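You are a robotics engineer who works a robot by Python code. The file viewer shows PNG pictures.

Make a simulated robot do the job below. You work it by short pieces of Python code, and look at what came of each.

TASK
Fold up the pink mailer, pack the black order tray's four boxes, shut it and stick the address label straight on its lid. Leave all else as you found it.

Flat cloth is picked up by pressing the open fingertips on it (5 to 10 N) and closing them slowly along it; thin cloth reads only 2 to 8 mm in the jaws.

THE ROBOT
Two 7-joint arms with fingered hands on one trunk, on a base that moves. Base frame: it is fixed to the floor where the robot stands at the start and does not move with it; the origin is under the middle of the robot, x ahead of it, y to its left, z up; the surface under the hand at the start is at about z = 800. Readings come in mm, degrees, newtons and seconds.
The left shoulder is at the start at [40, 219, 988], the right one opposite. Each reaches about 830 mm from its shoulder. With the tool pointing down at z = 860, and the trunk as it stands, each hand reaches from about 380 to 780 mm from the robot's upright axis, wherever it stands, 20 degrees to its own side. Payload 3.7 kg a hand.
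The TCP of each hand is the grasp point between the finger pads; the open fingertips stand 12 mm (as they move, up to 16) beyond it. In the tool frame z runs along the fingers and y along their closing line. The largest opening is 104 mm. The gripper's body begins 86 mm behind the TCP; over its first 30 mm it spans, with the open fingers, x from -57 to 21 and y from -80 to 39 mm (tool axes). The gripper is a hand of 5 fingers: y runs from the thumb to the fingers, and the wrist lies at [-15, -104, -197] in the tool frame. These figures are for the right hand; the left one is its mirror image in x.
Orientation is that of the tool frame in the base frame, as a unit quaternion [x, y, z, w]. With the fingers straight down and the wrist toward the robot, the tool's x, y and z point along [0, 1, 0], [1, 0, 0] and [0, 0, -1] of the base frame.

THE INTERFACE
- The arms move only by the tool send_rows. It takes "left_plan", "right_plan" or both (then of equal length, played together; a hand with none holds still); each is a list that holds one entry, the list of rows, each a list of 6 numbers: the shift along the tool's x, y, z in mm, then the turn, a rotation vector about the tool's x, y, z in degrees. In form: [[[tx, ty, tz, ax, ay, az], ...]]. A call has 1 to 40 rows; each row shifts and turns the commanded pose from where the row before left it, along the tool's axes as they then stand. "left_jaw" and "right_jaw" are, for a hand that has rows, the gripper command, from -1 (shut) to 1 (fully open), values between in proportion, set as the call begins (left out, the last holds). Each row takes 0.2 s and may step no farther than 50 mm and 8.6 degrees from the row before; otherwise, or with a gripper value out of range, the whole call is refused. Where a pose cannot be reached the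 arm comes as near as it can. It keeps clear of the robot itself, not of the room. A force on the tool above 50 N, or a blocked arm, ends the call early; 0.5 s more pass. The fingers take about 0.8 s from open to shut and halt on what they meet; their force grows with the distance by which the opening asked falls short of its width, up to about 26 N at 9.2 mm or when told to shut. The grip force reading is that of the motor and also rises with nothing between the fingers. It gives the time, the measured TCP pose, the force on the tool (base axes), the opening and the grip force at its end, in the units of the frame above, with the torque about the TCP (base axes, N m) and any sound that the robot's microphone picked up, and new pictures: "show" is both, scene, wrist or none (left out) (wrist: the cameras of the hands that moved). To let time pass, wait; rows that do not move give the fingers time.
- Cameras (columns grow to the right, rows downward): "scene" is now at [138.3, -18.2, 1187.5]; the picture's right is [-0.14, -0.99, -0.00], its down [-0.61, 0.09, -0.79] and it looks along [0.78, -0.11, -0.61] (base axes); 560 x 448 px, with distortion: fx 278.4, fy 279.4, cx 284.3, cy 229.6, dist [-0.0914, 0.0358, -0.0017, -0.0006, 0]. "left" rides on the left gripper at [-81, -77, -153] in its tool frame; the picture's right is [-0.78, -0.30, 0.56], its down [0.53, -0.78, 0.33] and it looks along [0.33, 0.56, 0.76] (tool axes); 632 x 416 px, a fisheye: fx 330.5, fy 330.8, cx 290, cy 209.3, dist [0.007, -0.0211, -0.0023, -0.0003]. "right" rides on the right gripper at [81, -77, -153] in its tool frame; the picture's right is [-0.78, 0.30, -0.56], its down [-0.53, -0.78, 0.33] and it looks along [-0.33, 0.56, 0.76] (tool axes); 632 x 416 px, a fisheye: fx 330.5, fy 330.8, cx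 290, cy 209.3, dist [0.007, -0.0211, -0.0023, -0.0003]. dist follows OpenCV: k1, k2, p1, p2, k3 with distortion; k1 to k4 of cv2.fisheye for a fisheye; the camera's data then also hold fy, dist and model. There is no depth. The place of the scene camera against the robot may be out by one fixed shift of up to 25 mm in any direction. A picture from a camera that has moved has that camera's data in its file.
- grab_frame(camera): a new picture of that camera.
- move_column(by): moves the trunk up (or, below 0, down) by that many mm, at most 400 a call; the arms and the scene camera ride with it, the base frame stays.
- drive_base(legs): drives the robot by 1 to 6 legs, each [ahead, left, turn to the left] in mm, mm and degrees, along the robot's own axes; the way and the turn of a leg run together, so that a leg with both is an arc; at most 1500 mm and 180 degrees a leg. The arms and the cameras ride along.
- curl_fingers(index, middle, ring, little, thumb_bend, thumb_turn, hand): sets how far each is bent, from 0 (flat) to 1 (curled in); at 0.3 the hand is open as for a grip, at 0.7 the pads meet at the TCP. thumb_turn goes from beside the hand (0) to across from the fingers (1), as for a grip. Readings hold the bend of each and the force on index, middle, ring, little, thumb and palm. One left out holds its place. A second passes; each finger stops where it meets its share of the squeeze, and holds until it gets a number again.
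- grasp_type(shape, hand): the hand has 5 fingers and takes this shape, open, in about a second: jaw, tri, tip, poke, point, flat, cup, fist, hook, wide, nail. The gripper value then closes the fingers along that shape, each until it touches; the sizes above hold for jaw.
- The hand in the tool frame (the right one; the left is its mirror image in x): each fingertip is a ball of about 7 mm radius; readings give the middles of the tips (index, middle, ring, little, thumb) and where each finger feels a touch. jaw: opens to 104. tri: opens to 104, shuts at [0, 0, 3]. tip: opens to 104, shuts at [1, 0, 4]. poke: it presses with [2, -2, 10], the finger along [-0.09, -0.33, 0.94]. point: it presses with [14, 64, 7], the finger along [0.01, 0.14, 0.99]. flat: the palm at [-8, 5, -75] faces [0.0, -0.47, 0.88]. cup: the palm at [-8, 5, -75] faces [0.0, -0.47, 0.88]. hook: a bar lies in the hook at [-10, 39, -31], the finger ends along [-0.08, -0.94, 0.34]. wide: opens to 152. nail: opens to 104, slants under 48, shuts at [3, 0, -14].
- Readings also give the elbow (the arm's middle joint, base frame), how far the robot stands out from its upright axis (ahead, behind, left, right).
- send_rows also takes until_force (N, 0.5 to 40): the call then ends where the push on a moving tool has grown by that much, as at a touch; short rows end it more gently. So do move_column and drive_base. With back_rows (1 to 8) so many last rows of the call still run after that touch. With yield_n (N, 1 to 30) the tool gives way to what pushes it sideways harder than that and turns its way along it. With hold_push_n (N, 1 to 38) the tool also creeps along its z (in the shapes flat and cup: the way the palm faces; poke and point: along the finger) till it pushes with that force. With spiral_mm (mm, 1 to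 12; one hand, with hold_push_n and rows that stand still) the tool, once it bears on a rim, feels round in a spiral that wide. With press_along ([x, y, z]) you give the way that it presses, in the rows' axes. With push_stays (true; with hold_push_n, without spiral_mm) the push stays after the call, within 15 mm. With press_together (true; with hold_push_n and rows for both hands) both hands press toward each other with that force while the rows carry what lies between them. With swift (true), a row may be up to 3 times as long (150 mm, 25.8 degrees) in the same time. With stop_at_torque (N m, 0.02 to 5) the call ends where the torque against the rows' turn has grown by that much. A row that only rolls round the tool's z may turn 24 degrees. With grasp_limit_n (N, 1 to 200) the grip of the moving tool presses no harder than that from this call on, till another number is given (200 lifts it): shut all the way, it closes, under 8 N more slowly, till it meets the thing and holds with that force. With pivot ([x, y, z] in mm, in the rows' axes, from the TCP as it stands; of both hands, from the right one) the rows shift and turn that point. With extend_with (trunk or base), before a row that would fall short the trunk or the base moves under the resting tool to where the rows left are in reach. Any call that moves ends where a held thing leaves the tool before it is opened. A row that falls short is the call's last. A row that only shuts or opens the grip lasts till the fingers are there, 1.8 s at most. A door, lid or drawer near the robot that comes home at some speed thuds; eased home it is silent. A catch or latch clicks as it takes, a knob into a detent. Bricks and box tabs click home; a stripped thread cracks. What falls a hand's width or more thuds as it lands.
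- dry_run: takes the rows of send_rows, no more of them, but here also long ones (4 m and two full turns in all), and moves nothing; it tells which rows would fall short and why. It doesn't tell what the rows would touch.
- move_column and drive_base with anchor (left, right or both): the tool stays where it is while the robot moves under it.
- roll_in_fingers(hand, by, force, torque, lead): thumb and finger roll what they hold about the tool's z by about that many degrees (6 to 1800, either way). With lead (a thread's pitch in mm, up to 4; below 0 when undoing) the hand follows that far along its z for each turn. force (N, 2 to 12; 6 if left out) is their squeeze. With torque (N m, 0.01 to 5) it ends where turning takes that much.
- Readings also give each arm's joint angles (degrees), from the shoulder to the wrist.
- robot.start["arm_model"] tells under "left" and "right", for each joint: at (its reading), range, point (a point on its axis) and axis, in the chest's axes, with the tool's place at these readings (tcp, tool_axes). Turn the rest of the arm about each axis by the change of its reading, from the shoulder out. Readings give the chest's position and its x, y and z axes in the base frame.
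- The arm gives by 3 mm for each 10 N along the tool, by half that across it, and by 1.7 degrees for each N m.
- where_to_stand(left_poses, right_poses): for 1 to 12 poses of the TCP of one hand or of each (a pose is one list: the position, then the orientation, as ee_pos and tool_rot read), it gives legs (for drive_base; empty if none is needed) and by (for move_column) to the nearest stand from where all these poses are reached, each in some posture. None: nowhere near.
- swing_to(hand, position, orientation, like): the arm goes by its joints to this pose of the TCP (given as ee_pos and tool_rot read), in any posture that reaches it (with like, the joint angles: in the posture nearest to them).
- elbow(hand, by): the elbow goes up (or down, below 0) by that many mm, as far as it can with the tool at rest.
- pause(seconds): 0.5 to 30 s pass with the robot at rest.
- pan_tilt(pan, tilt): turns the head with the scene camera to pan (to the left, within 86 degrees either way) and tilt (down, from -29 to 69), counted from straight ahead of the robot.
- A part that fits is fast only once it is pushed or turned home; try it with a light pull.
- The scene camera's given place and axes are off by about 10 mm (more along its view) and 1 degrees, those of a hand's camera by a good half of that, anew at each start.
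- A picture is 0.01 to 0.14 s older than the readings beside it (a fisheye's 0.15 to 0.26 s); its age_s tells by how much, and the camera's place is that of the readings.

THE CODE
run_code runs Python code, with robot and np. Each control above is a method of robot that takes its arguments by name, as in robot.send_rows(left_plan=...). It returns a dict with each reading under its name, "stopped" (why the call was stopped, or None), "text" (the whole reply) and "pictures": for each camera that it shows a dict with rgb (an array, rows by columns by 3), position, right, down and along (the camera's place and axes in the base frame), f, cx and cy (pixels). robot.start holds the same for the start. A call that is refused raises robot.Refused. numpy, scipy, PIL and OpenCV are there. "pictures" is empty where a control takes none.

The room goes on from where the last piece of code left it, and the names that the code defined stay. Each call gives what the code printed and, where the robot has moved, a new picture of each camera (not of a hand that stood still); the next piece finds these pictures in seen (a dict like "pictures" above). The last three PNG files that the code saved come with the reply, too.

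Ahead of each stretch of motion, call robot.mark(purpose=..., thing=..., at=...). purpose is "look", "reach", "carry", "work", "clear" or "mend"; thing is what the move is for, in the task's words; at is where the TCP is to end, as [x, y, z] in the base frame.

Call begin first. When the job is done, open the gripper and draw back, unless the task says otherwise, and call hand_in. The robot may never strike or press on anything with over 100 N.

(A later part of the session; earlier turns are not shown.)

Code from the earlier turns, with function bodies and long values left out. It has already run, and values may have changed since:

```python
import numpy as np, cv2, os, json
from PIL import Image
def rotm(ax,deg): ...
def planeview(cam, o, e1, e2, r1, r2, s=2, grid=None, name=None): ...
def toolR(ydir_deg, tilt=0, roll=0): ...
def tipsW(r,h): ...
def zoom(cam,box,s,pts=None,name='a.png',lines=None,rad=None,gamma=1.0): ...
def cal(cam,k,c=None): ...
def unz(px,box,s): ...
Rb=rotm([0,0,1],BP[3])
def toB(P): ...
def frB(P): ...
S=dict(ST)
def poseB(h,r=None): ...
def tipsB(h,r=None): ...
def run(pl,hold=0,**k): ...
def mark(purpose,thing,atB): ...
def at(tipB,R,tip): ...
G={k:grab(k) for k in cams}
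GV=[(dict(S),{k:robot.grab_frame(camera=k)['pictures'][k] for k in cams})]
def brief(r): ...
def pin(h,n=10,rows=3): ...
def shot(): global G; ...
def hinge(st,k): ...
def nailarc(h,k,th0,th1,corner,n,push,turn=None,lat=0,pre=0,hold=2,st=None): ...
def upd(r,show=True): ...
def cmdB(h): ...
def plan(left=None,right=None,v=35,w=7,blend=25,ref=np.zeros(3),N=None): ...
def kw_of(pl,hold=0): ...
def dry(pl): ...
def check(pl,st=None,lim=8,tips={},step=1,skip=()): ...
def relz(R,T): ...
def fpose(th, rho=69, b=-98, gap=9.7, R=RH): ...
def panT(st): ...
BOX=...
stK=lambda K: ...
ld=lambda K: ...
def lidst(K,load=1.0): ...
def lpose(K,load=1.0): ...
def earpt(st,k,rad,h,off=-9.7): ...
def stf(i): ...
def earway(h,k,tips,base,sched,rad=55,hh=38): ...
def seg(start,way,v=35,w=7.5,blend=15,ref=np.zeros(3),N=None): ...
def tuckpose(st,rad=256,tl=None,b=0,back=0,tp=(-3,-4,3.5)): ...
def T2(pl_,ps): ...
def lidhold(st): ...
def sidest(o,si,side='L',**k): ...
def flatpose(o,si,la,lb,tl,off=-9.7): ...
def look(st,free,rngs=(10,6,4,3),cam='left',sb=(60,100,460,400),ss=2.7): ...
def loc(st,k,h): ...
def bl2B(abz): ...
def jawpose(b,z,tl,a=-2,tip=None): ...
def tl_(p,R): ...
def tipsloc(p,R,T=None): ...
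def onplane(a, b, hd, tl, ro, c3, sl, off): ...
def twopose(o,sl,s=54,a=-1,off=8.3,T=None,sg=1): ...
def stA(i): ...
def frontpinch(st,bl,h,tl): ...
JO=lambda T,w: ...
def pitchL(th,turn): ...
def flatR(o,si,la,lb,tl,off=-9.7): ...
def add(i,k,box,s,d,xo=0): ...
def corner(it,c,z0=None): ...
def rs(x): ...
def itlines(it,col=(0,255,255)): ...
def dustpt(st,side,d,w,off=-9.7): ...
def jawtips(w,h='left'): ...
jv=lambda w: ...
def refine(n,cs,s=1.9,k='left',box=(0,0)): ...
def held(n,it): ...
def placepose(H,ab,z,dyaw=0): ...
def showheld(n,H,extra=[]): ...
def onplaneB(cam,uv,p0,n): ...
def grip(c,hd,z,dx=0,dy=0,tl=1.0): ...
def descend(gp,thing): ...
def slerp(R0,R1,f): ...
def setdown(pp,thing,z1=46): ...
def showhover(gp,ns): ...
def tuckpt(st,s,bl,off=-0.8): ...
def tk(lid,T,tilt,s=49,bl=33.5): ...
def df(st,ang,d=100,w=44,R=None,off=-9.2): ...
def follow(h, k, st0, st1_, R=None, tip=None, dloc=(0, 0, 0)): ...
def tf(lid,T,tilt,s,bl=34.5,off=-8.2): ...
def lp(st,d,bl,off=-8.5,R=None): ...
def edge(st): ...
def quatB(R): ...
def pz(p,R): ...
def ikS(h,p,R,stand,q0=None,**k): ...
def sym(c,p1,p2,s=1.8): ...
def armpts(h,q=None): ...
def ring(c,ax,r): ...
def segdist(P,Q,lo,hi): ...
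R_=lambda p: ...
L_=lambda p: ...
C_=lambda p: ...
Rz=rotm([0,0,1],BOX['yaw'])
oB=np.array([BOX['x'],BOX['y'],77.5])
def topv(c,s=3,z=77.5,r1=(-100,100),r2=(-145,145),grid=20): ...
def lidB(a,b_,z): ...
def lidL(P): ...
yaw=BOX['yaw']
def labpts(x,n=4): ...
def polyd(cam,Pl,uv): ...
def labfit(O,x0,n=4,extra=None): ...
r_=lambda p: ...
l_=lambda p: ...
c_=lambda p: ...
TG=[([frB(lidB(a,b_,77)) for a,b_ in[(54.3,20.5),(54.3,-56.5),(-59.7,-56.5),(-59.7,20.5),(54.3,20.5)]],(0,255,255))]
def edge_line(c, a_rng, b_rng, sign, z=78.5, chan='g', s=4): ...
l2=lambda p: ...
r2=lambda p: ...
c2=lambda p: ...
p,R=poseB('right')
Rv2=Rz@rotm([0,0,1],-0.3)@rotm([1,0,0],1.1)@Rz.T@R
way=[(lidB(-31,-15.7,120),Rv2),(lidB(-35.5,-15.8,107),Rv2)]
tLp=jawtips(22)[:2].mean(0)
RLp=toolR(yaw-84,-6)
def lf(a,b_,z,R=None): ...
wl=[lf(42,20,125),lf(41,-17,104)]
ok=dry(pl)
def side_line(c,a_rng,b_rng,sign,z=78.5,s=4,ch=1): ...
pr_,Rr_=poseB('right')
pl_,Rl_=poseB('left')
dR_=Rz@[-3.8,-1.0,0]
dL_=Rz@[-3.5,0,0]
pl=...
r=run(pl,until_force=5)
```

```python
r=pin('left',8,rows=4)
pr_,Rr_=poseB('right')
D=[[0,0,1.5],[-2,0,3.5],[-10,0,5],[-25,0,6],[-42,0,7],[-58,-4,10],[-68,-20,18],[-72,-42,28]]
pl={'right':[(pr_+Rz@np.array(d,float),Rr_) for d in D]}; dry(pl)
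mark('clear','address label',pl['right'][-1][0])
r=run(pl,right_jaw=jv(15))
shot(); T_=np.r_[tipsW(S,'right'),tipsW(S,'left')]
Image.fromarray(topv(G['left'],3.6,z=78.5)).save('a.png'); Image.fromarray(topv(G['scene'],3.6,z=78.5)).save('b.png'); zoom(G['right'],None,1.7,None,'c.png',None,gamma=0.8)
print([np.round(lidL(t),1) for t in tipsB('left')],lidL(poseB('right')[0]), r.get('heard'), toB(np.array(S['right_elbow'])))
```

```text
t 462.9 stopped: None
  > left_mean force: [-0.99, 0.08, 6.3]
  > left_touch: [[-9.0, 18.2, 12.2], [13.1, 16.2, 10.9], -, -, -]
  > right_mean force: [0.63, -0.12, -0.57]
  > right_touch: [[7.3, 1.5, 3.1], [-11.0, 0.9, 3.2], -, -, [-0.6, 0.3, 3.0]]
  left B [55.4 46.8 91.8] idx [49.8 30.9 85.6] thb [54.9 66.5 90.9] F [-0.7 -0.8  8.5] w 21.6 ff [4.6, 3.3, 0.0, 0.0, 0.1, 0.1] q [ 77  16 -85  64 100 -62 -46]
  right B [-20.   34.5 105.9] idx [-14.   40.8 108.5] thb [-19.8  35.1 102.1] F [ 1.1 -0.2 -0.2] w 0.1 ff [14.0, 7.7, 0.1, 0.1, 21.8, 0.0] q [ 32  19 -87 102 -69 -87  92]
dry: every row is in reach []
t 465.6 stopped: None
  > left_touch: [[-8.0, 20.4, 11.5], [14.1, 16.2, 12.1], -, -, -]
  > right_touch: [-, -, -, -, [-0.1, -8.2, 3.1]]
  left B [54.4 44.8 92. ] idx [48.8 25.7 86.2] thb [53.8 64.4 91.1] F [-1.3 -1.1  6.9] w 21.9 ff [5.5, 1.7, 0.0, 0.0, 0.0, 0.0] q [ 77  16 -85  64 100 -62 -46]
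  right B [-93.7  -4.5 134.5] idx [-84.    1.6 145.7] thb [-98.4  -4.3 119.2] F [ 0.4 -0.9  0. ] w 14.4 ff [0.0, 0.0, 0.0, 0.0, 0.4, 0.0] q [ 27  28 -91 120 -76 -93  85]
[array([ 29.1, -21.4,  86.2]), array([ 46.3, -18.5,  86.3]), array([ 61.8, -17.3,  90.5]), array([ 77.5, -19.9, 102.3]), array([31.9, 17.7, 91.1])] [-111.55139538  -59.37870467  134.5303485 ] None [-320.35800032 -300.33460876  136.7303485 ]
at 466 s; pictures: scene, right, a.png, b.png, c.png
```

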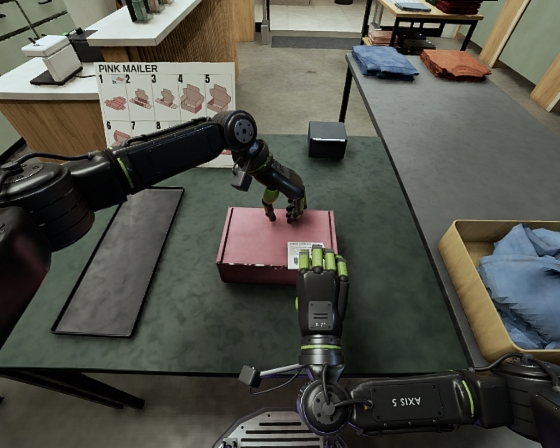

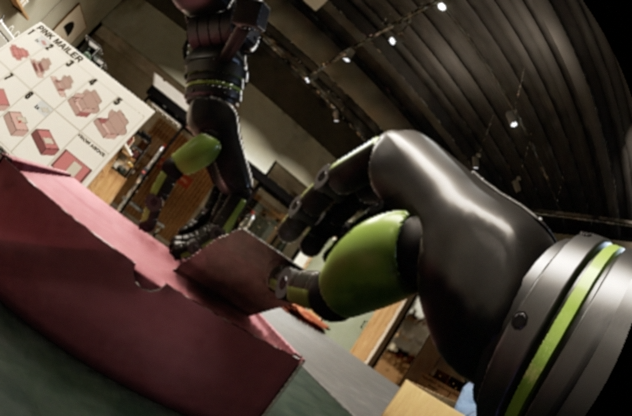

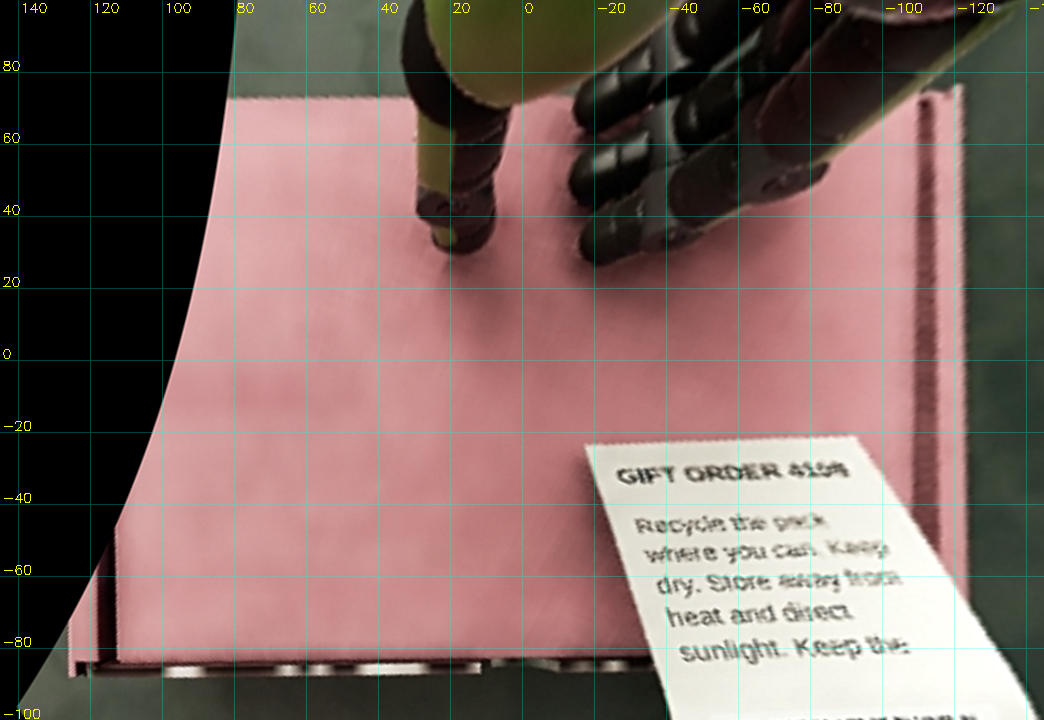

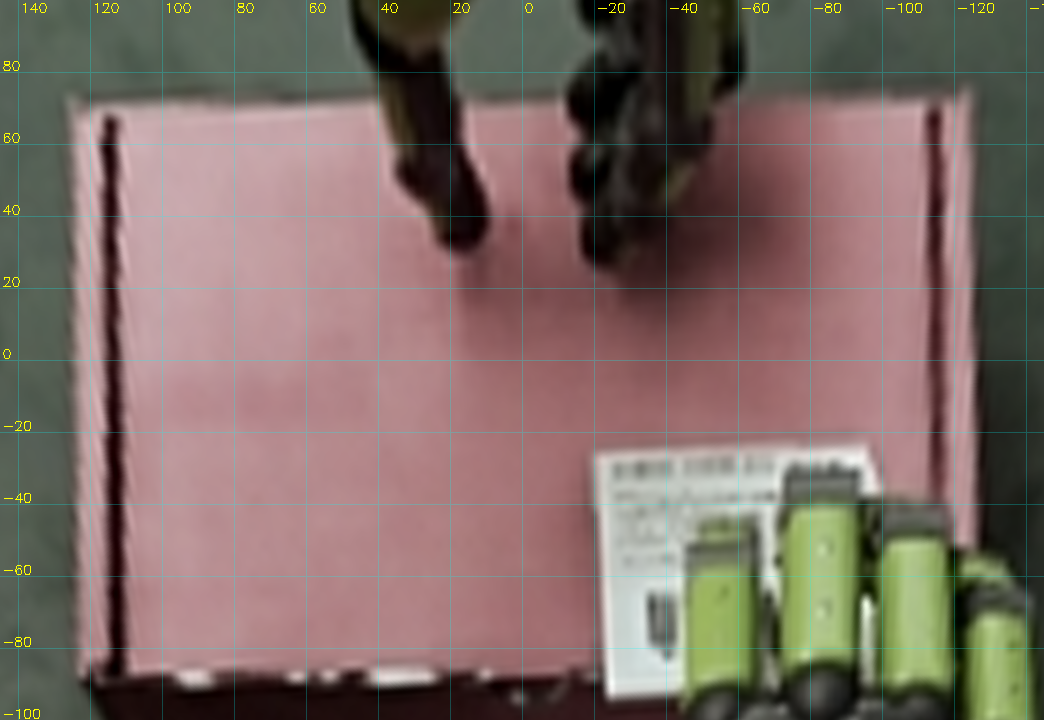

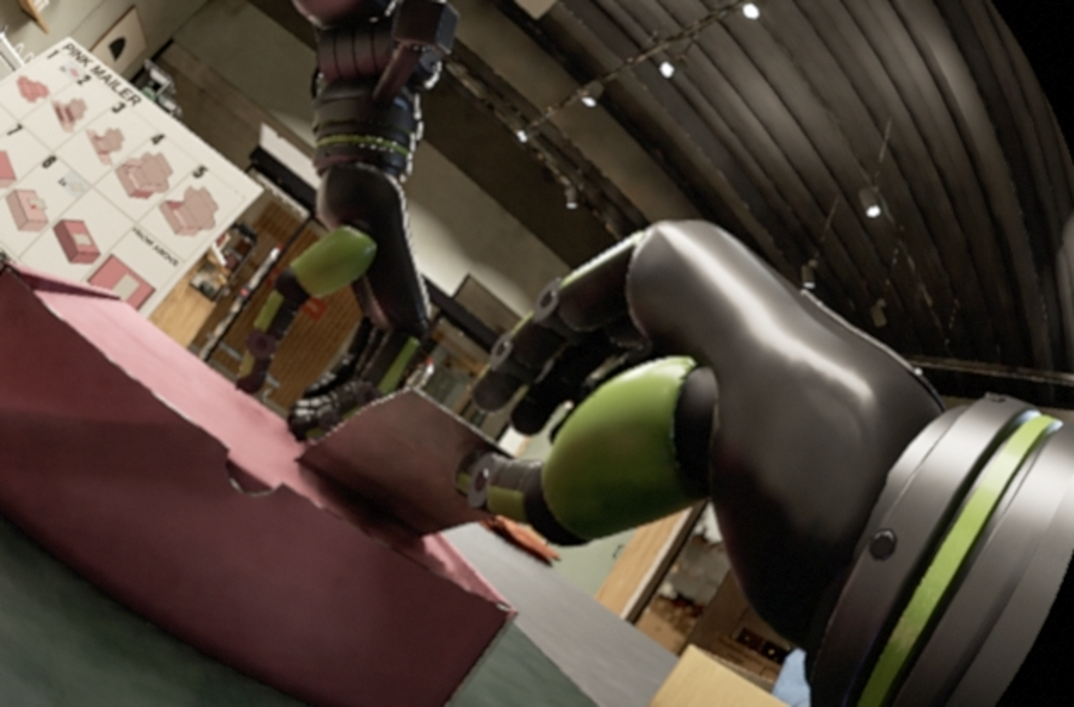

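```python
zoom(G['right'],(160,190,340,340),6,None,'a.png',None,gamma=0.6)
zoom(G['left'],None,1.7,None,'b.png',None,gamma=0.8)
zoom(G['scene'],(260,220,370,300),9,None,'c.png',None,gamma=0.8)
print(r['text'][:2500])
```

```text
clock: 465.6
left_ee_pos: [518.3, -60.2, 893.9]
left_tool_rot: [0.995, -0.08, 0.003, -0.051]
left_wrist_force: [-1.5, -0.8, 6.9]
left_still pressing with: 8
left_wrist_torque: [-0.15, 0.07, -0.02]
left_grip_width: 21.9
left_finger_force: 0.0
left_shape: jaw
left_bend: [0.61, 0.62, 0.61, 0.61, 0.62, 1.0]
left_finger forces: [5.5, 1.7, 0.0, 0.0, 0.0, 0.0]
left_fingertips: [[-6.5, 19.3, 3.9], [10.9, 18.3, 3.9], [26.5, 18.3, -0.4], [41.8, 21.3, -12.6], [0.4, -19.5, 2.9]]
left_touch: [[-8.0, 20.4, 11.5], [14.1, 16.2, 12.1], -, -, -]
left_joint angles: [76.8, 15.9, -84.9, 63.8, 99.7, -62.3, -45.6]
left_elbow: [381.3, 263.2, 1126.1]
right_ee_pos: [363.2, -77.5, 936.4]
right_tool_rot: [0.659, 0.526, 0.313, 0.437]
right_wrist_force: [0.2, -1.0, 0.0]
right_wrist_torque: [0.0, 0.02, 0.05]
right_grip_width: 14.4
right_finger_force: 0.2
right_shape: jaw
right_bend: [0.65, 0.65, 0.65, 0.64, 0.65, 1.0]
right_finger forces: [0.0, 0.0, 0.0, 0.0, 0.4, 0.0]
right_fingertips: [[5.9, 14.4, 3.7], [-10.7, 14.6, 2.9], [-27.8, 13.2, -0.2], [-41.7, 16.8, -11.9], [0.7, -15.9, 2.2]]
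right_touch: [-, -, -, -, [-0.1, -8.2, 3.1]]
right_joint angles: [26.6, 27.5, -90.7, 119.5, -75.8, -93.1, 85.0]
right_elbow: [79.9, -319.7, 938.6]
right joints allow a turn about the tool's z of: [100.0, -270.0]
trunk travel left (down, up): [-433.0, 38.0]
robot x, y, heading: [-12.9, 53.3, -12.0]
stands out: [608.0, 320.0, 356.0, 406.0]
chest position: [-11.9, 53.4, 1195.3]
chest axes: [[0.9781, -0.2081, -0.0013], [0.2081, 0.9781, 0.0004], [0.0012, -0.0007, 1.0]]
head pan, tilt: [0.1, 50.1]
at 466 s; pictures: a.png, b.png, c.png
```

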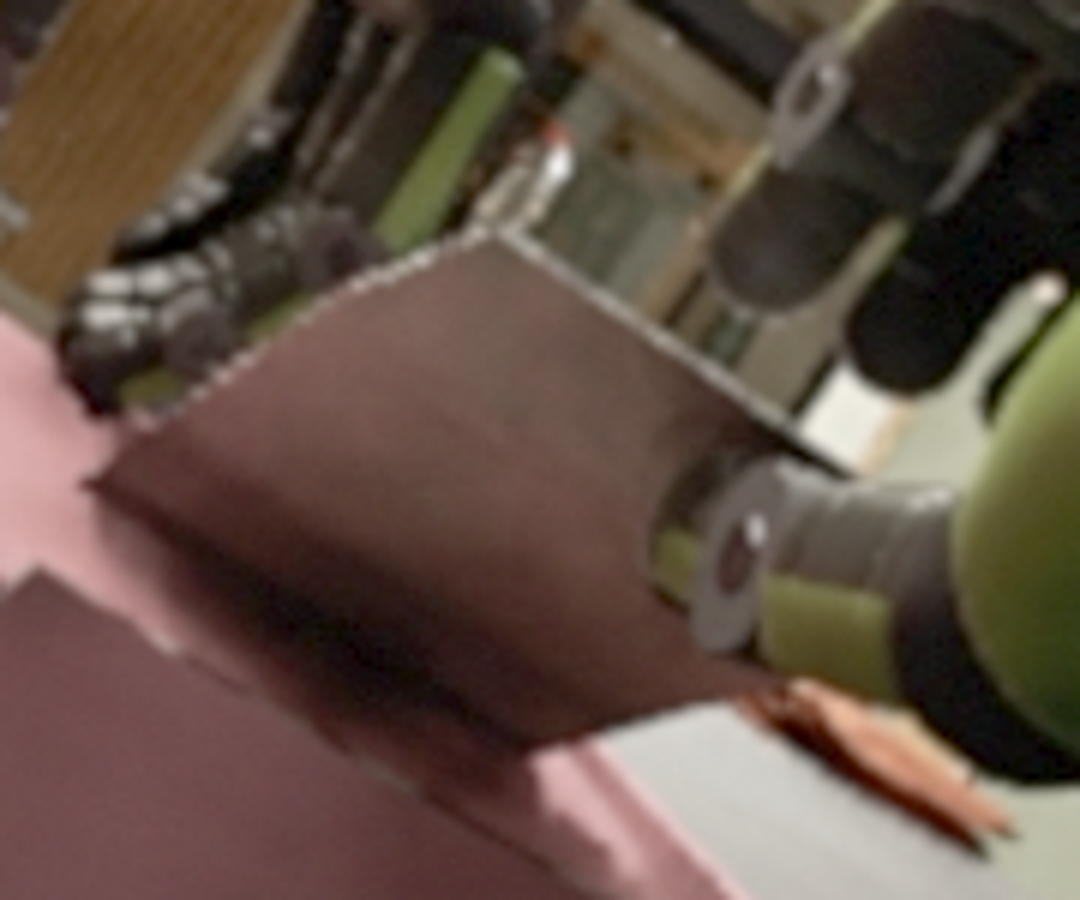

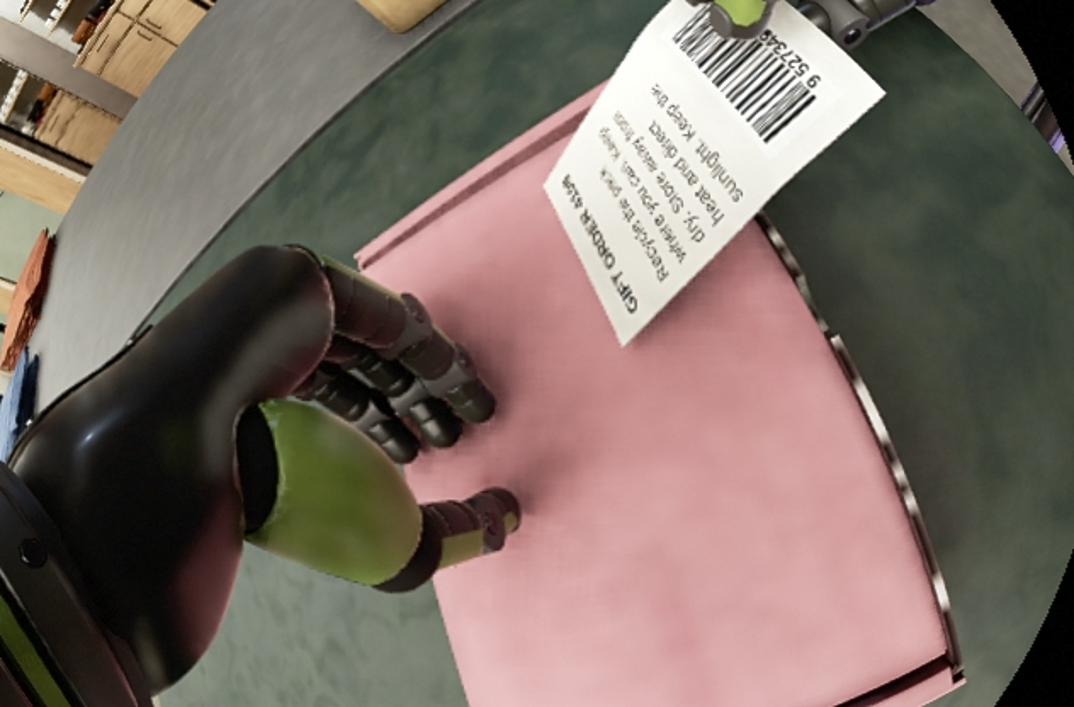

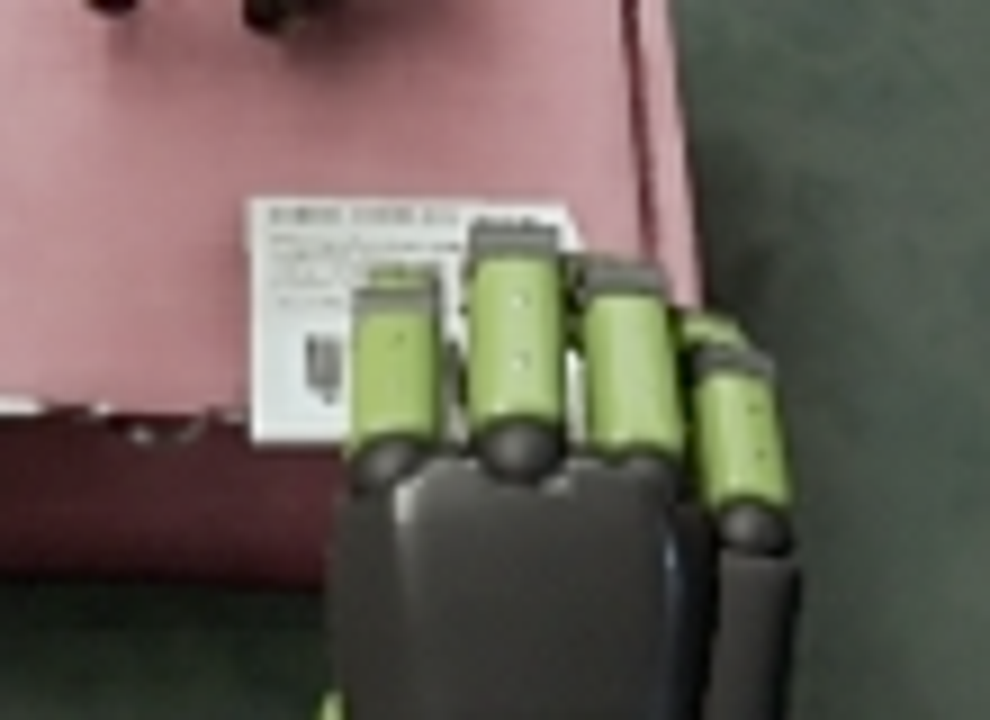

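```python
print('scene back',edge_line(G['scene'],(64,82),(45,105),1,chan='r'),edge_line(G['scene'],(64,82),(-105,-50),1,chan='r'))
print('left back',edge_line(G['left'],(64,82),(40,78),1,chan='r'),'front',edge_line(G['left'],(-92,-74),(25,105),-1,chan='r',z=77.5))
print('scene sides',side_line(G['scene'],(-70,60),(104,115),1,ch=0),side_line(G['scene'],(-20,60),(-116,-104),-1,ch=0))
r3=lambda p:unz(p,(160,190),6); l3=lambda p:unz(p,(0,0),1.7); c3=lambda p:unz(p,(260,220),9)
O=[('right','nearL',r3((497,232))),('right','near',r3((790,432))),('right','farL',r3((85,487))),('right','farR',r3((527,752))),('right','left',r3((330,298))),('right','left',r3((200,392))),('right','right',r3((700,703))),
   ('left','farL',l3((623,346))),('left','farR',l3((543,186))),('left','nearL',l3((886,93))),('left','near',l3((795,8))),('left','left',l3((760,210))),('left','left',l3((690,282))),('left','right',l3((620,66))),('left','right',l3((665,6))),
   ('scene','farL',c3((248,200))),('scene','farR',c3((565,204))),('scene','nearL',c3((253,441)))]
xl=labfit(O,np.r_[poseB('right')[0]+[-10,-3,0],0,0,76,113,[25,33,33]],3)
print('TCP',lidL(poseB('right')[0]),'thumb',lidL(tipsB('right')[4]))
```

```text
scene back (70.6, -0.29) (74.4, -1.64)
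left back (73.5, 0.44) front (-88.5, -2.18)
scene sides (111.5, 1.03) (-112.8, 0.45)
yaw 2.3±0.2 roll -0.8±0.3 W 75.9 L 114.6 pitch [20. 33. 32.] cost 5.0 shifts [-0.1  1.2  0.7  1.  -0.7 -0.4 -0.8 -0.4 -0.3]
near [-123.8  -23.   128.6] [-120.7  -98.8  129.7] far [-23.3 -19.6  74.8] [-20.2 -95.4  75.9]
TCP [-111.55139538  -59.37870467  134.5303485 ] thumb [-116.27509048  -59.4599936   119.17391347]
at 466 s; pictures: none, as the robot has not moved
```

```python
oB=oB+Rz@[-2.3,0,0]; BOX.update(x=oB[0],y=oB[1],yaw=BOX['yaw']+0.55); yaw=BOX['yaw']; Rz=rotm([0,0,1],yaw); RLp=toolR(yaw-84,-6)
pr_,Rr_=poseB('right'); pl_,Rl_=poseB('left')
mark('mend','address label',lidB(-30,-16,156))
A=seg((pl_,Rl_),[(pl_+[0,2,14],Rl_),lf(38,52,116)],N=7,blend=10)
pl={'left':A,'right':[(pr_+[1,0,0.5*i],Rr_) for i in range(7)]}
r=run(pl,hold=2,right_jaw=-1)
shot(); zoom(G['right'],(160,190,340,340),6,None,'a.png',None,gamma=0.6); zoom(G['left'],None,1.7,None,'b.png',None,gamma=0.8)
print(S['right_fingertips'])
```

```text
t 467.5 stopped: None
  > left_mean force: [0.33, 0.02, 0.1]
  > right_mean force: [0.16, 0.04, -0.22]
  > right_touch: [[6.7, -0.3, 1.7], [-11.0, -0.3, 2.1], -, -, [1.5, -1.3, 1.9]]
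  left B [ 56.3 117.7 118.1] idx [ 50.8 100.  112.8] thb [ 55.5 137.4 117.4] F [-0.7 -0.1 -0.8] w 21.8 ff [0.0, 0.1, 0.0, 0.0, 0.1, 0.0] q [ 78  26 -82  71 101 -67 -48]
  right B [-92.6  -3.2 137.6] idx [-87.5   3.2 138.2] thb [-93.8  -2.9 132.8] F [-0.7  0.7 -0.1] w 0.2 ff [14.0, 6.3, 0.0, 0.0, 20.0, 0.0] q [ 27  28 -90 120 -76 -93  84]
[[6.6, 2.9, 4.0], [-10.9, 3.7, 3.4], [-28.5, 0.0, 0.2], [-43.2, 1.8, -11.9], [0.5, -4.9, 1.0]]
at 468 s; pictures: scene, right, left, a.png, b.png
```

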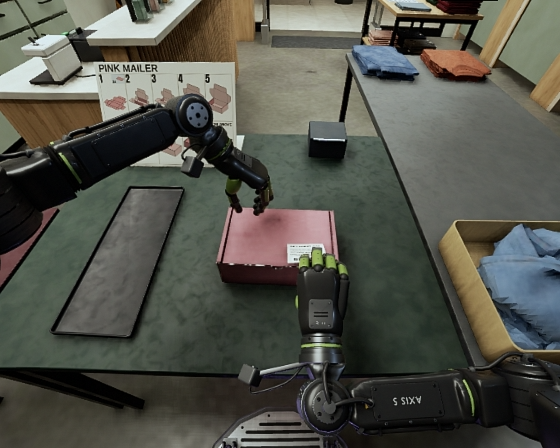

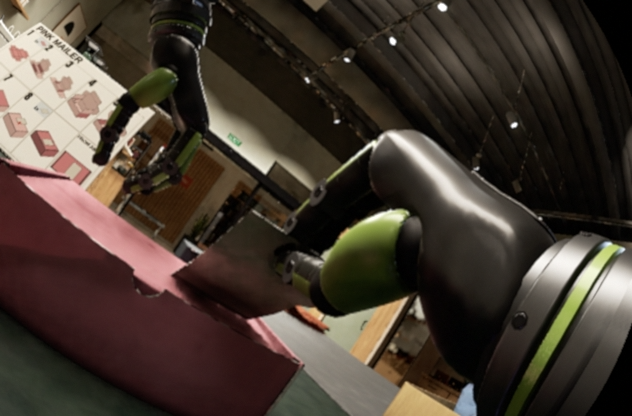

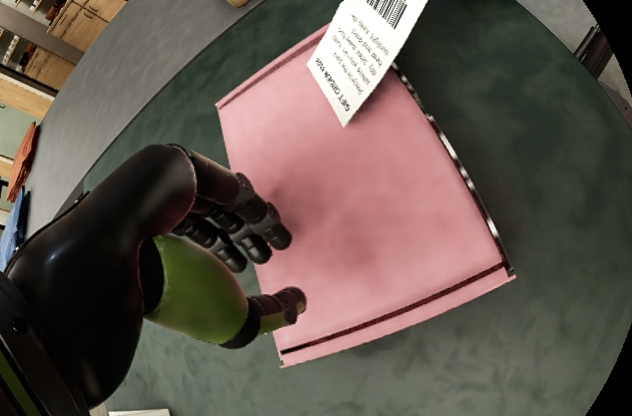

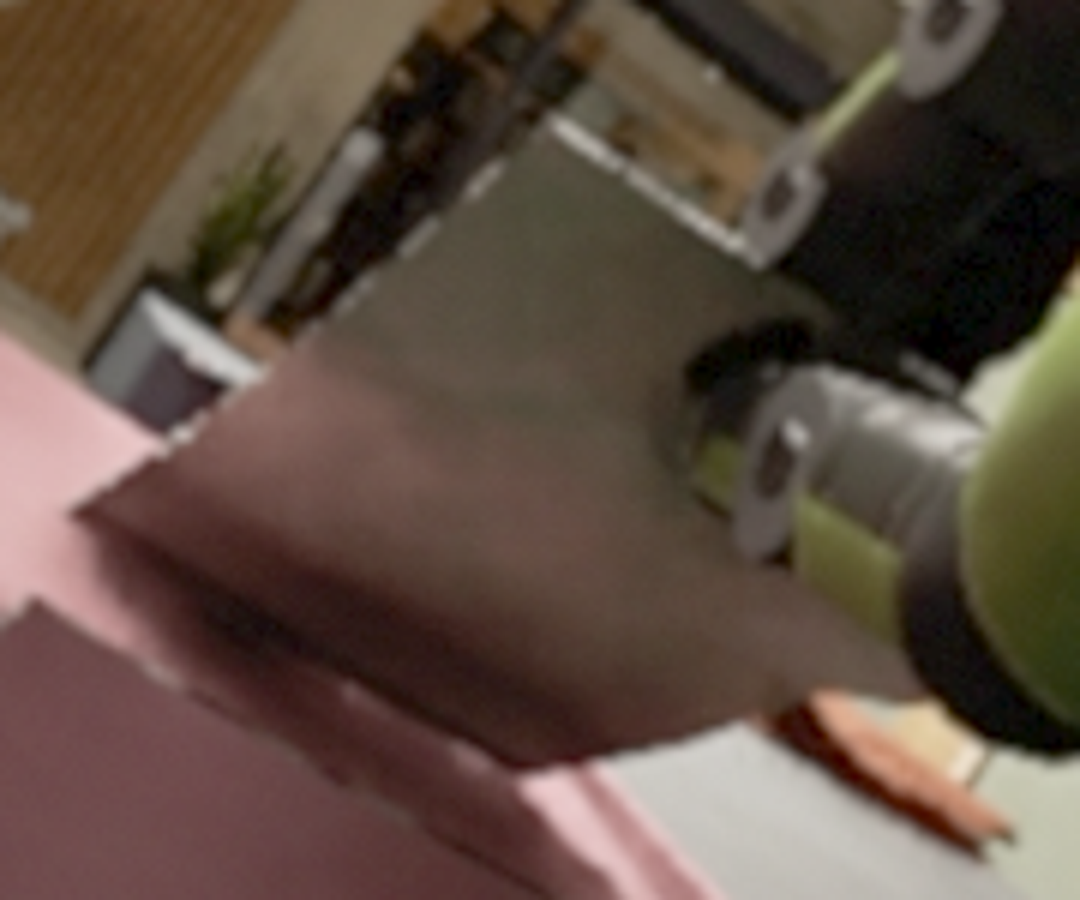

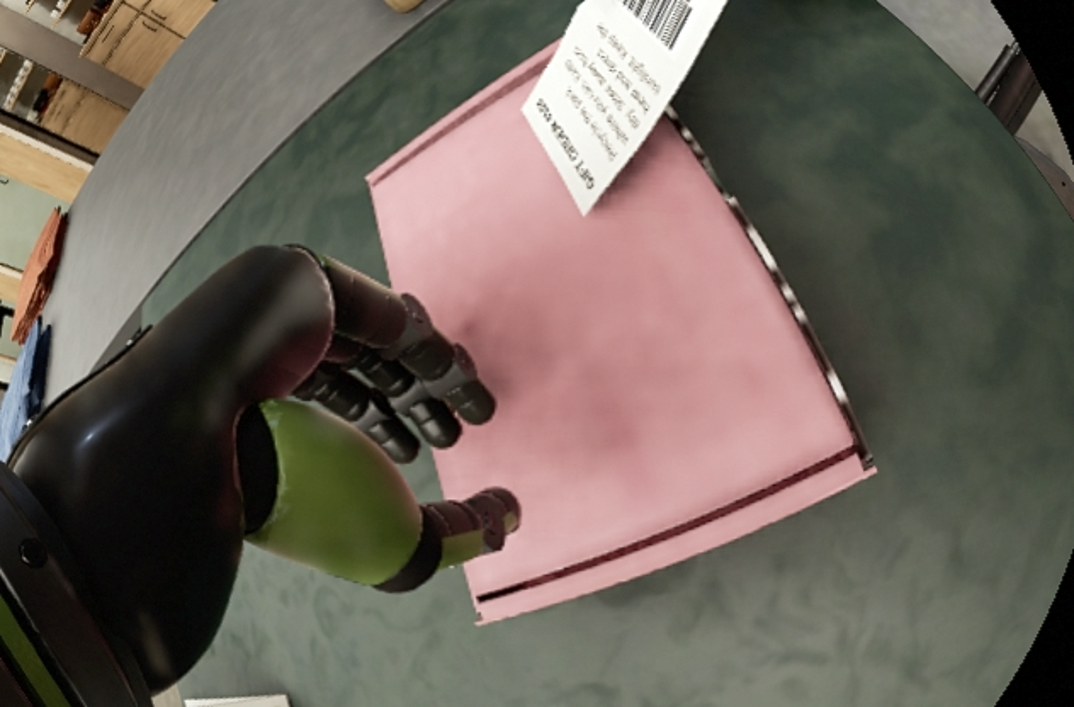

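```python
O=[('right','nearL',r3((551,118))),('right','near',r3((745,245))),('right','farL',r3((72,516))),('right','farR',r3((520,771))),('right','left',r3((412,238))),('right','left',r3((200,415))),('right','right',r3((700,728))),('right','right',r3((900,703))),
   ('left','farL',l3((584,215))),('left','farR',l3((520,109))),('left','left',l3((660,118))),('left','left',l3((718,18))),('left','right',l3((577,10)))]
xl=labfit(O,np.r_[poseB('right')[0]+[-10,-3,6],0,0,76,114,[37,36,30]],3,extra=lambda x:[(x[5]-76.2)/0.5,(x[6]-114.6)/0.7])
print('TCP',lidL(poseB('right')[0]))
print('scene far edge',edge_line(G['scene'],(-34,-18),(-60,-24),1,z=76),'left far',edge_line(G['left'],(-32,-18),(-88,-26),1,z=76))
print('scene back',edge_line(G['scene'],(68,86),(-105,20),1,chan='r'),'left back',edge_line(G['left'],(68,86),(-100,20),1,chan='r'))
Image.fromarray(topv(G['left'],3.6,z=77)).save('a.png')
```

```text
yaw 3.2±0.5 roll -2.1±0.4 W 76.3 L 114.7 pitch [52. 26. 33.] cost 15.8 shifts [ 1.4  0.7  0.6 -1.4 -0.7 -0.6]
near [-118.6  -19.1  144.2] [-114.3  -95.2  147.1] far [-28.7 -16.6  76.6] [-24.5 -92.7  79.5]
TCP [-108.81190756  -57.03067452  137.6303485 ]
scene far edge (-25.4, -3.76) left far (-26.8, 2.81)
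scene back (73.7, 0.23) left back (74.4, 0.03)
at 468 s; pictures: a.png
```

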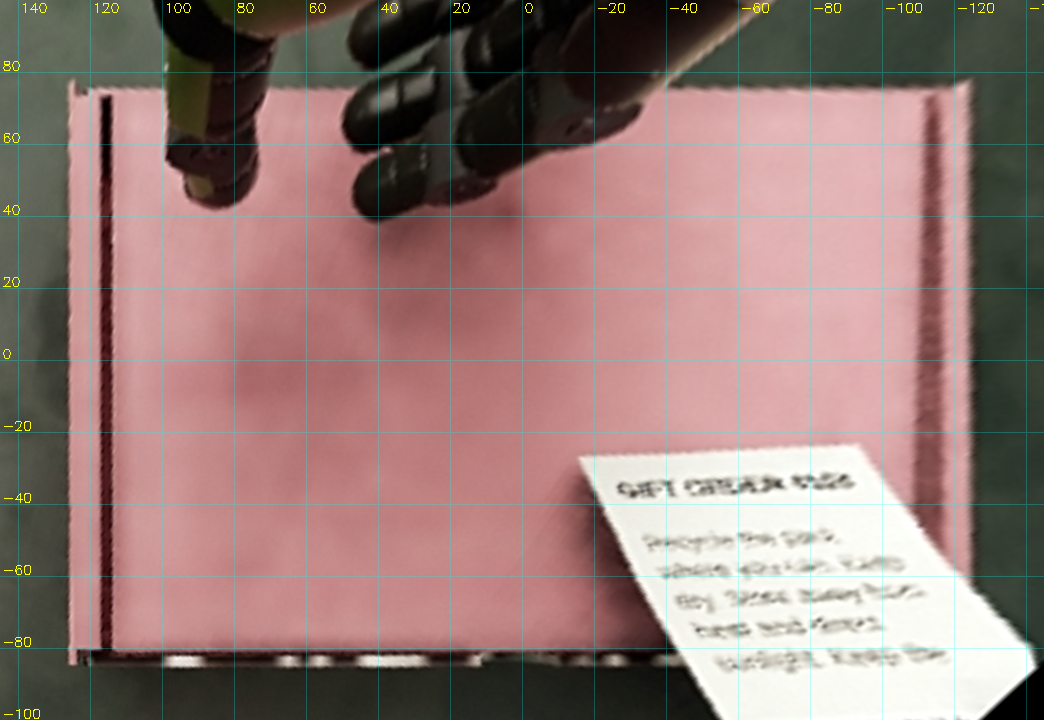

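```python
p,R=poseB('right')
Rv3=Rz@rotm([1,0,0],1.7)@rotm([0,0,1],-3.0)@Rz.T@R
A=seg((p,R),[(lidB(-85,-45,156),slerp(R,Rv3,.4)),(lidB(-30,-17,156),Rv3),(lidB(-28,-17,139),Rv3)],v=18,blend=14)
A2=seg(A[-1],[(lidB(-35,-17,122),Rv3),(lidB(-40.5,-17,106),Rv3)],N=5,blend=5)
C=[poseB('left')]*len(A)+seg(poseB('left'),[lf(36,10,112),lf(35,-17,104)],N=5,blend=8)
pl={'right':A+A2,'left':C,'cmd':True}; print(len(C)); check(pl,BOX,lim=12); ok=dry(pl)
mark('mend','address label',lidB(-40.5,-17,106))
r=run(pl,hold=1)
shot(); Image.fromarray(topv(G['left'],3.6,z=78.5)).save('a.png'); Image.fromarray(topv(G['scene'],3.6,z=78.5)).save('b.png'); zoom(G['right'],(120,170,360,370),4.5,None,'c.png',None,gamma=0.7)
print([np.round(lidL(t),1) for t in tipsB('left')],lidL(poseB('right')[0]))
```

```text
13
near: {'l:other': (('i1', 'i2', 43.8), 10), 'r:other': (('i2', 'i1', 43.8), 10), 'r:F': (('t1', 11.9), 12)}
dry: every row is in reach []
t 470.7 stopped: None
  > right_touch: [[7.2, -1.6, 2.8], [-12.1, -0.1, 1.4], -, -, [0.7, -0.8, 2.0]]
  left B [ 48.8  48.  110. ] idx [ 43.3  30.2 104.7] thb [ 48.1  67.7 109.3] F [-0.2 -0.5  0. ] w 21.8 ff [0.0, 0.1, 0.1, 0.0, 0.1, 0.0] q [ 78  18 -84  68  98 -64 -42]
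  right B [-20.8  33.7 105.4] idx [-15.2  40.6 105.8] thb [-22.7  34.9  98.9] F [-0.3 -0.7 -0.2] w 0.0 ff [14.9, 5.8, 0.0, 0.0, 21.2, 0.1] q [ 30  17 -86 101 -70 -89  92]
[array([ 25.5, -17.4, 104.7]), array([ 42.8, -15.9, 104.1]), array([ 58.4, -14.8, 108.4]), array([ 74. , -17.5, 120.2]), array([ 28.5,  20.3, 109.3])] [-38.81813765 -16.797328   105.4303485 ]
at 471 s; pictures: scene, right, left, a.png, b.png, c.png
```

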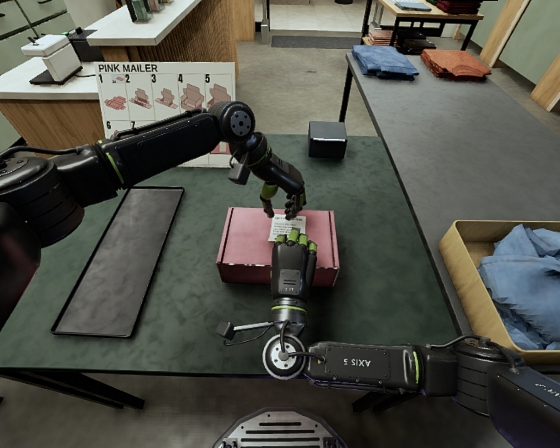

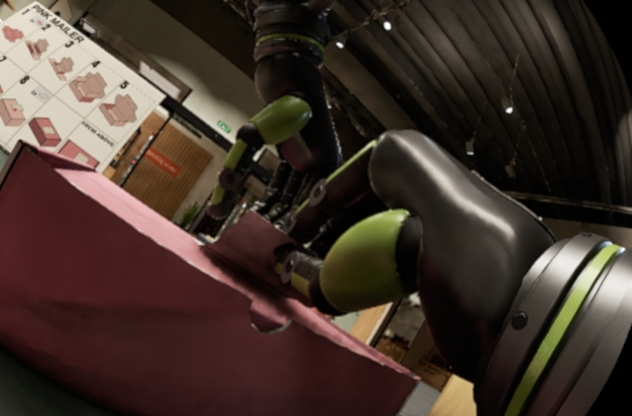

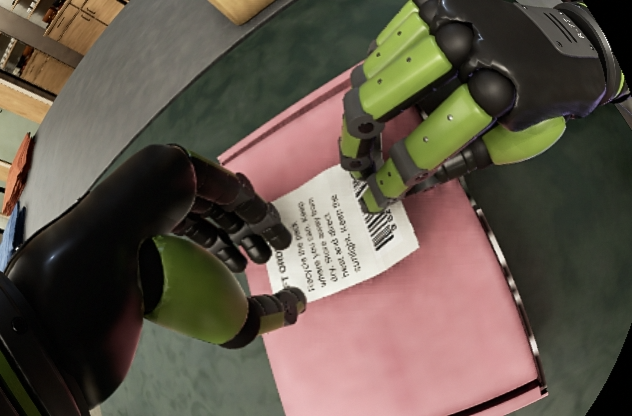

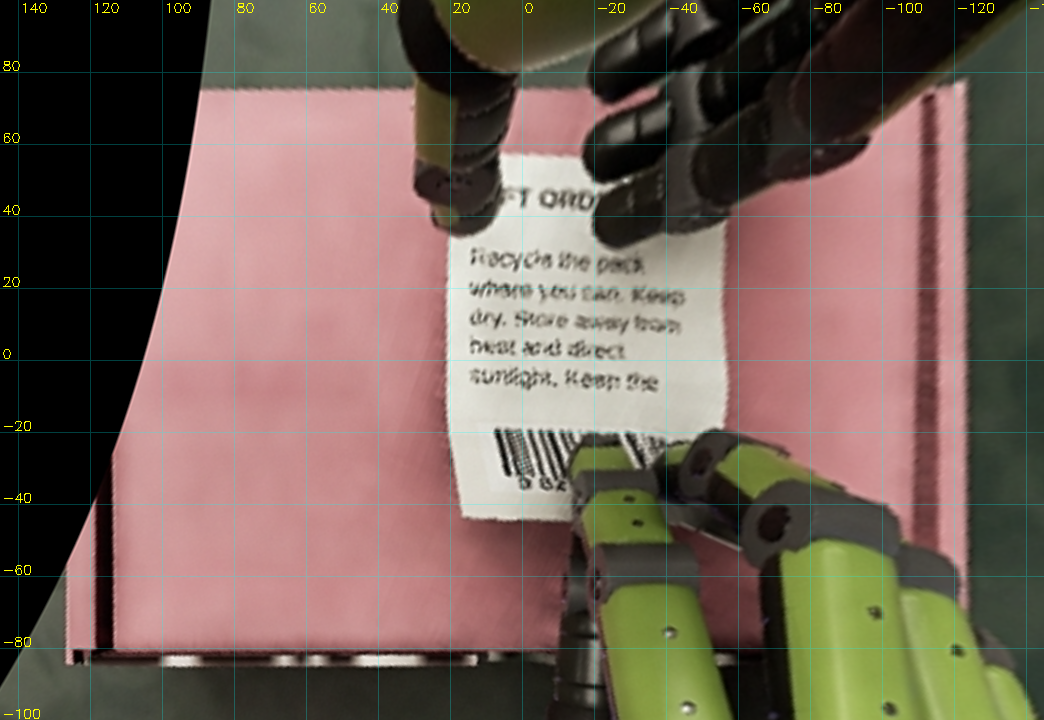

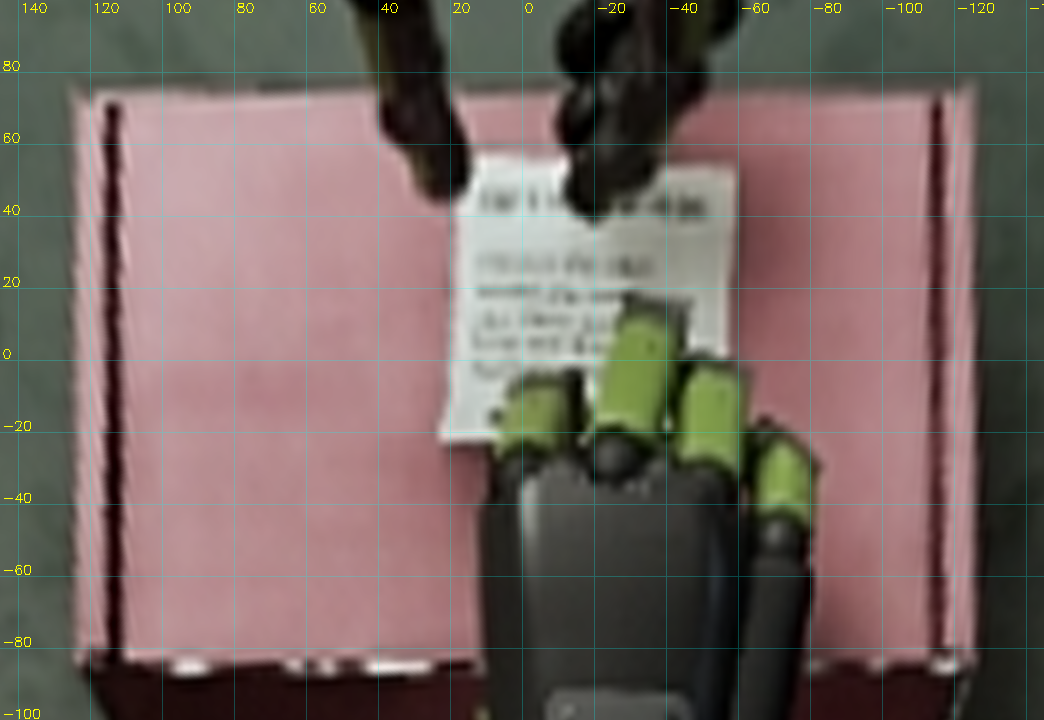

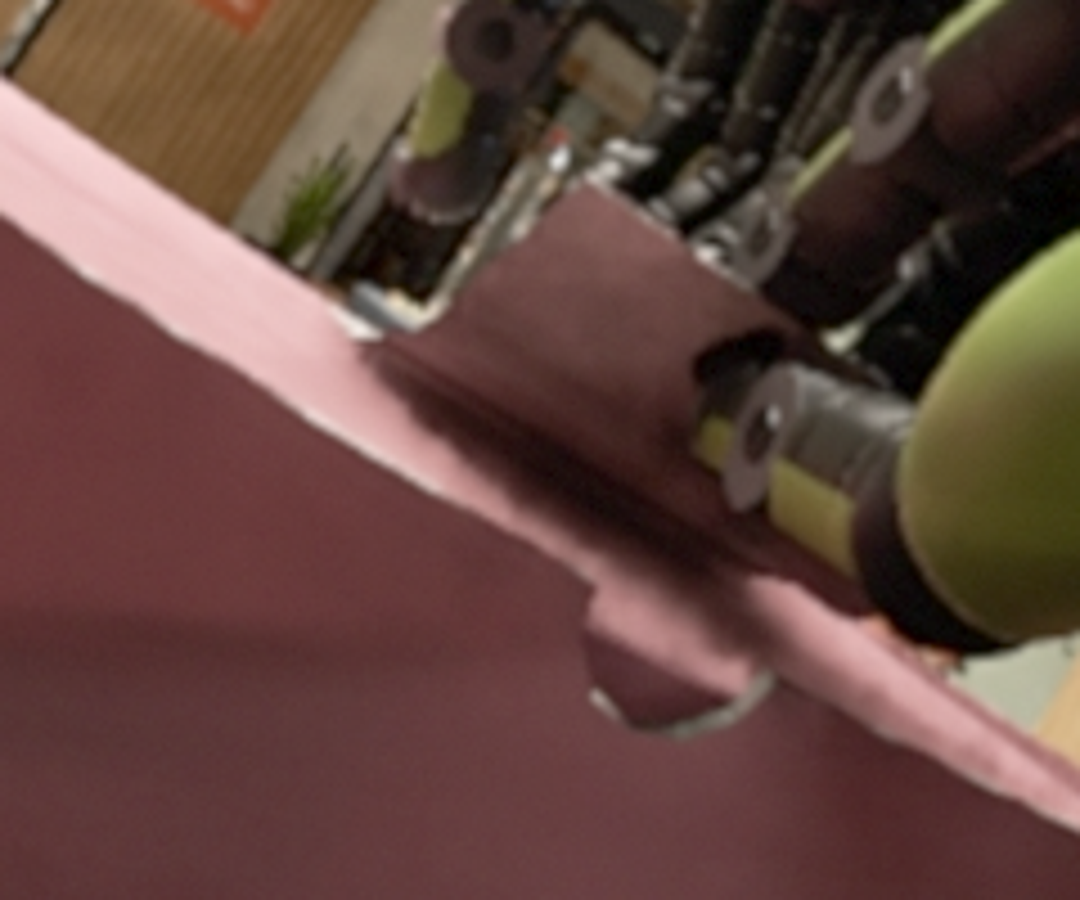

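```python
def textang(c,a_rng,b_rng,z=78.5,s=5):
    best=[]
    for d in np.arange(-6,6.01,0.25):
        Rr=Rz@rotm([0,0,1],d); o=lidB(np.mean(a_rng),np.mean(b_rng),z)
        im=planeview(c,frB(o),Rb@Rr[:,0],Rb@Rr[:,1],(-np.ptp(a_rng)/2,np.ptp(a_rng)/2),(-np.ptp(b_rng)/2,np.ptp(b_rng)/2),s=s).astype(float).mean(2)
        pr=im.mean(1); pr=pr-cv2.GaussianBlur(pr[:,None],(0,0),20).ravel(); best.append((pr.var(),d))
    return max(best)[1]
print('text lines, left cam',textang(G['left'],(8,30),(-36,13)),'earlier lay:',textang(cal(GV[[i for i in range(len(GV)) if abs(GV[i][0]['clock']-459.8)<0.1][0]][1]['left'],'left'),(14,37),(-30,16))+0.55)
print('scene far',edge_line(G['scene'],(50,62),(-8,12),1),edge_line(G['scene'],(49,61),(-56,-38),1),'left far',edge_line(G['left'],(52,63),(-16,4),1))
print('left cam sides',side_line(G['left'],(16,34),(14,27),1),side_line(G['left'],(16,36),(-63,-50),-1),'scene sides',side_line(G['scene'],(18,42),(12,25),1),side_line(G['scene'],(18,50),(-65,-52),-1))
```

```text
text lines, left cam -2.5 earlier lay: 0.55
scene far (53.8, -7.55) (52.9, 1.76) left far (56.4, -2.67)
left cam sides (20.8, -1.88) (-55.9, -2.49) scene sides (18.5, -1.56) (-58.6, -4.5)
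at 471 s; pictures: none, as the robot has not moved
```

```python
pr_,Rr_=poseB('right'); pl_,Rl_=poseB('left')
Rv4=Rz@rotm([0,0,1],2.4)@Rz.T@Rr_; dR_=Rz@[-0.8,-0.6,0]
pl={'right':[(pr_+dR_*f,slerp(Rr_,Rv4,f)) for f in(.5,1,1,1,1,1,1)],'left':[(pl_+[0.5,0,-z],Rl_) for z in(2,5,8,11,14.5,18,22)]}
mark('work','address label',lidB(35,-17,86))
r=run(pl,until_force=4)
shot(); Image.fromarray(topv(G['left'],3.6,z=78.5)).save('a.png'); Image.fromarray(topv(G['scene'],3.6,z=78.5)).save('b.png')
print([np.round(lidL(t),1) for t in tipsB('left')],lidL(poseB('right')[0]), r.get('heard'))
print('text',textang(G['left'],(2,18),(-40,13)),'sides',side_line(G['left'],(8,26),(16,29),1),side_line(G['left'],(14,30),(-60,-47),-1),'scene',side_line(G['scene'],(10,30),(14,27),1),side_line(G['scene'],(18,50),(-62,-49),-1))
```

```text
t 472.9 stopped: stopped in row 7 (left hand): the force on the tool changed by as much as was asked; the commanded pose now lies on the row's line, as far along as the tool got
  > left_touch: [[-9.8, 18.3, 11.7], [11.2, 14.8, 11.4], -, -, -]
  > right_touch: [[5.9, -0.9, 3.0], [-10.1, -1.4, 1.3], -, -, [1.4, -1.4, 3.4]]
  left B [48.9 48.2 92.5] idx [43.4 30.4 87.2] thb [48.1 67.9 91.8] F [ 0.2 -0.4  2.9] w 21.7 ff [0.3, 1.8, 0.0, 0.0, 0.1, 0.0] q [ 76  17 -84  67  98 -63 -43]
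  right B [-22.7  34.4 105.3] idx [-17.6  40.1 106.2] thb [-24.6  35.5  98.8] F [ 0.3 -0.1 -0.1] w 0.0 ff [14.2, 6.2, 0.1, 0.0, 20.5, 0.0] q [ 31  19 -86 103 -70 -87  93]
[array([ 25.5, -17.2,  87.2]), array([ 42.8, -15.7,  86.7]), array([ 58.4, -14.6,  90.9]), array([ 74.1, -17.2, 102.7]), array([28.5, 20.5, 91.8])] [-40.71594053 -16.26035108 105.3303485 ] None
text 0.25 sides (23.2, 0.5) (-52.6, -1.55) scene (20.5, -5.47) (-55.0, 0.1)
at 473 s; pictures: scene, left, a.png, b.png
```

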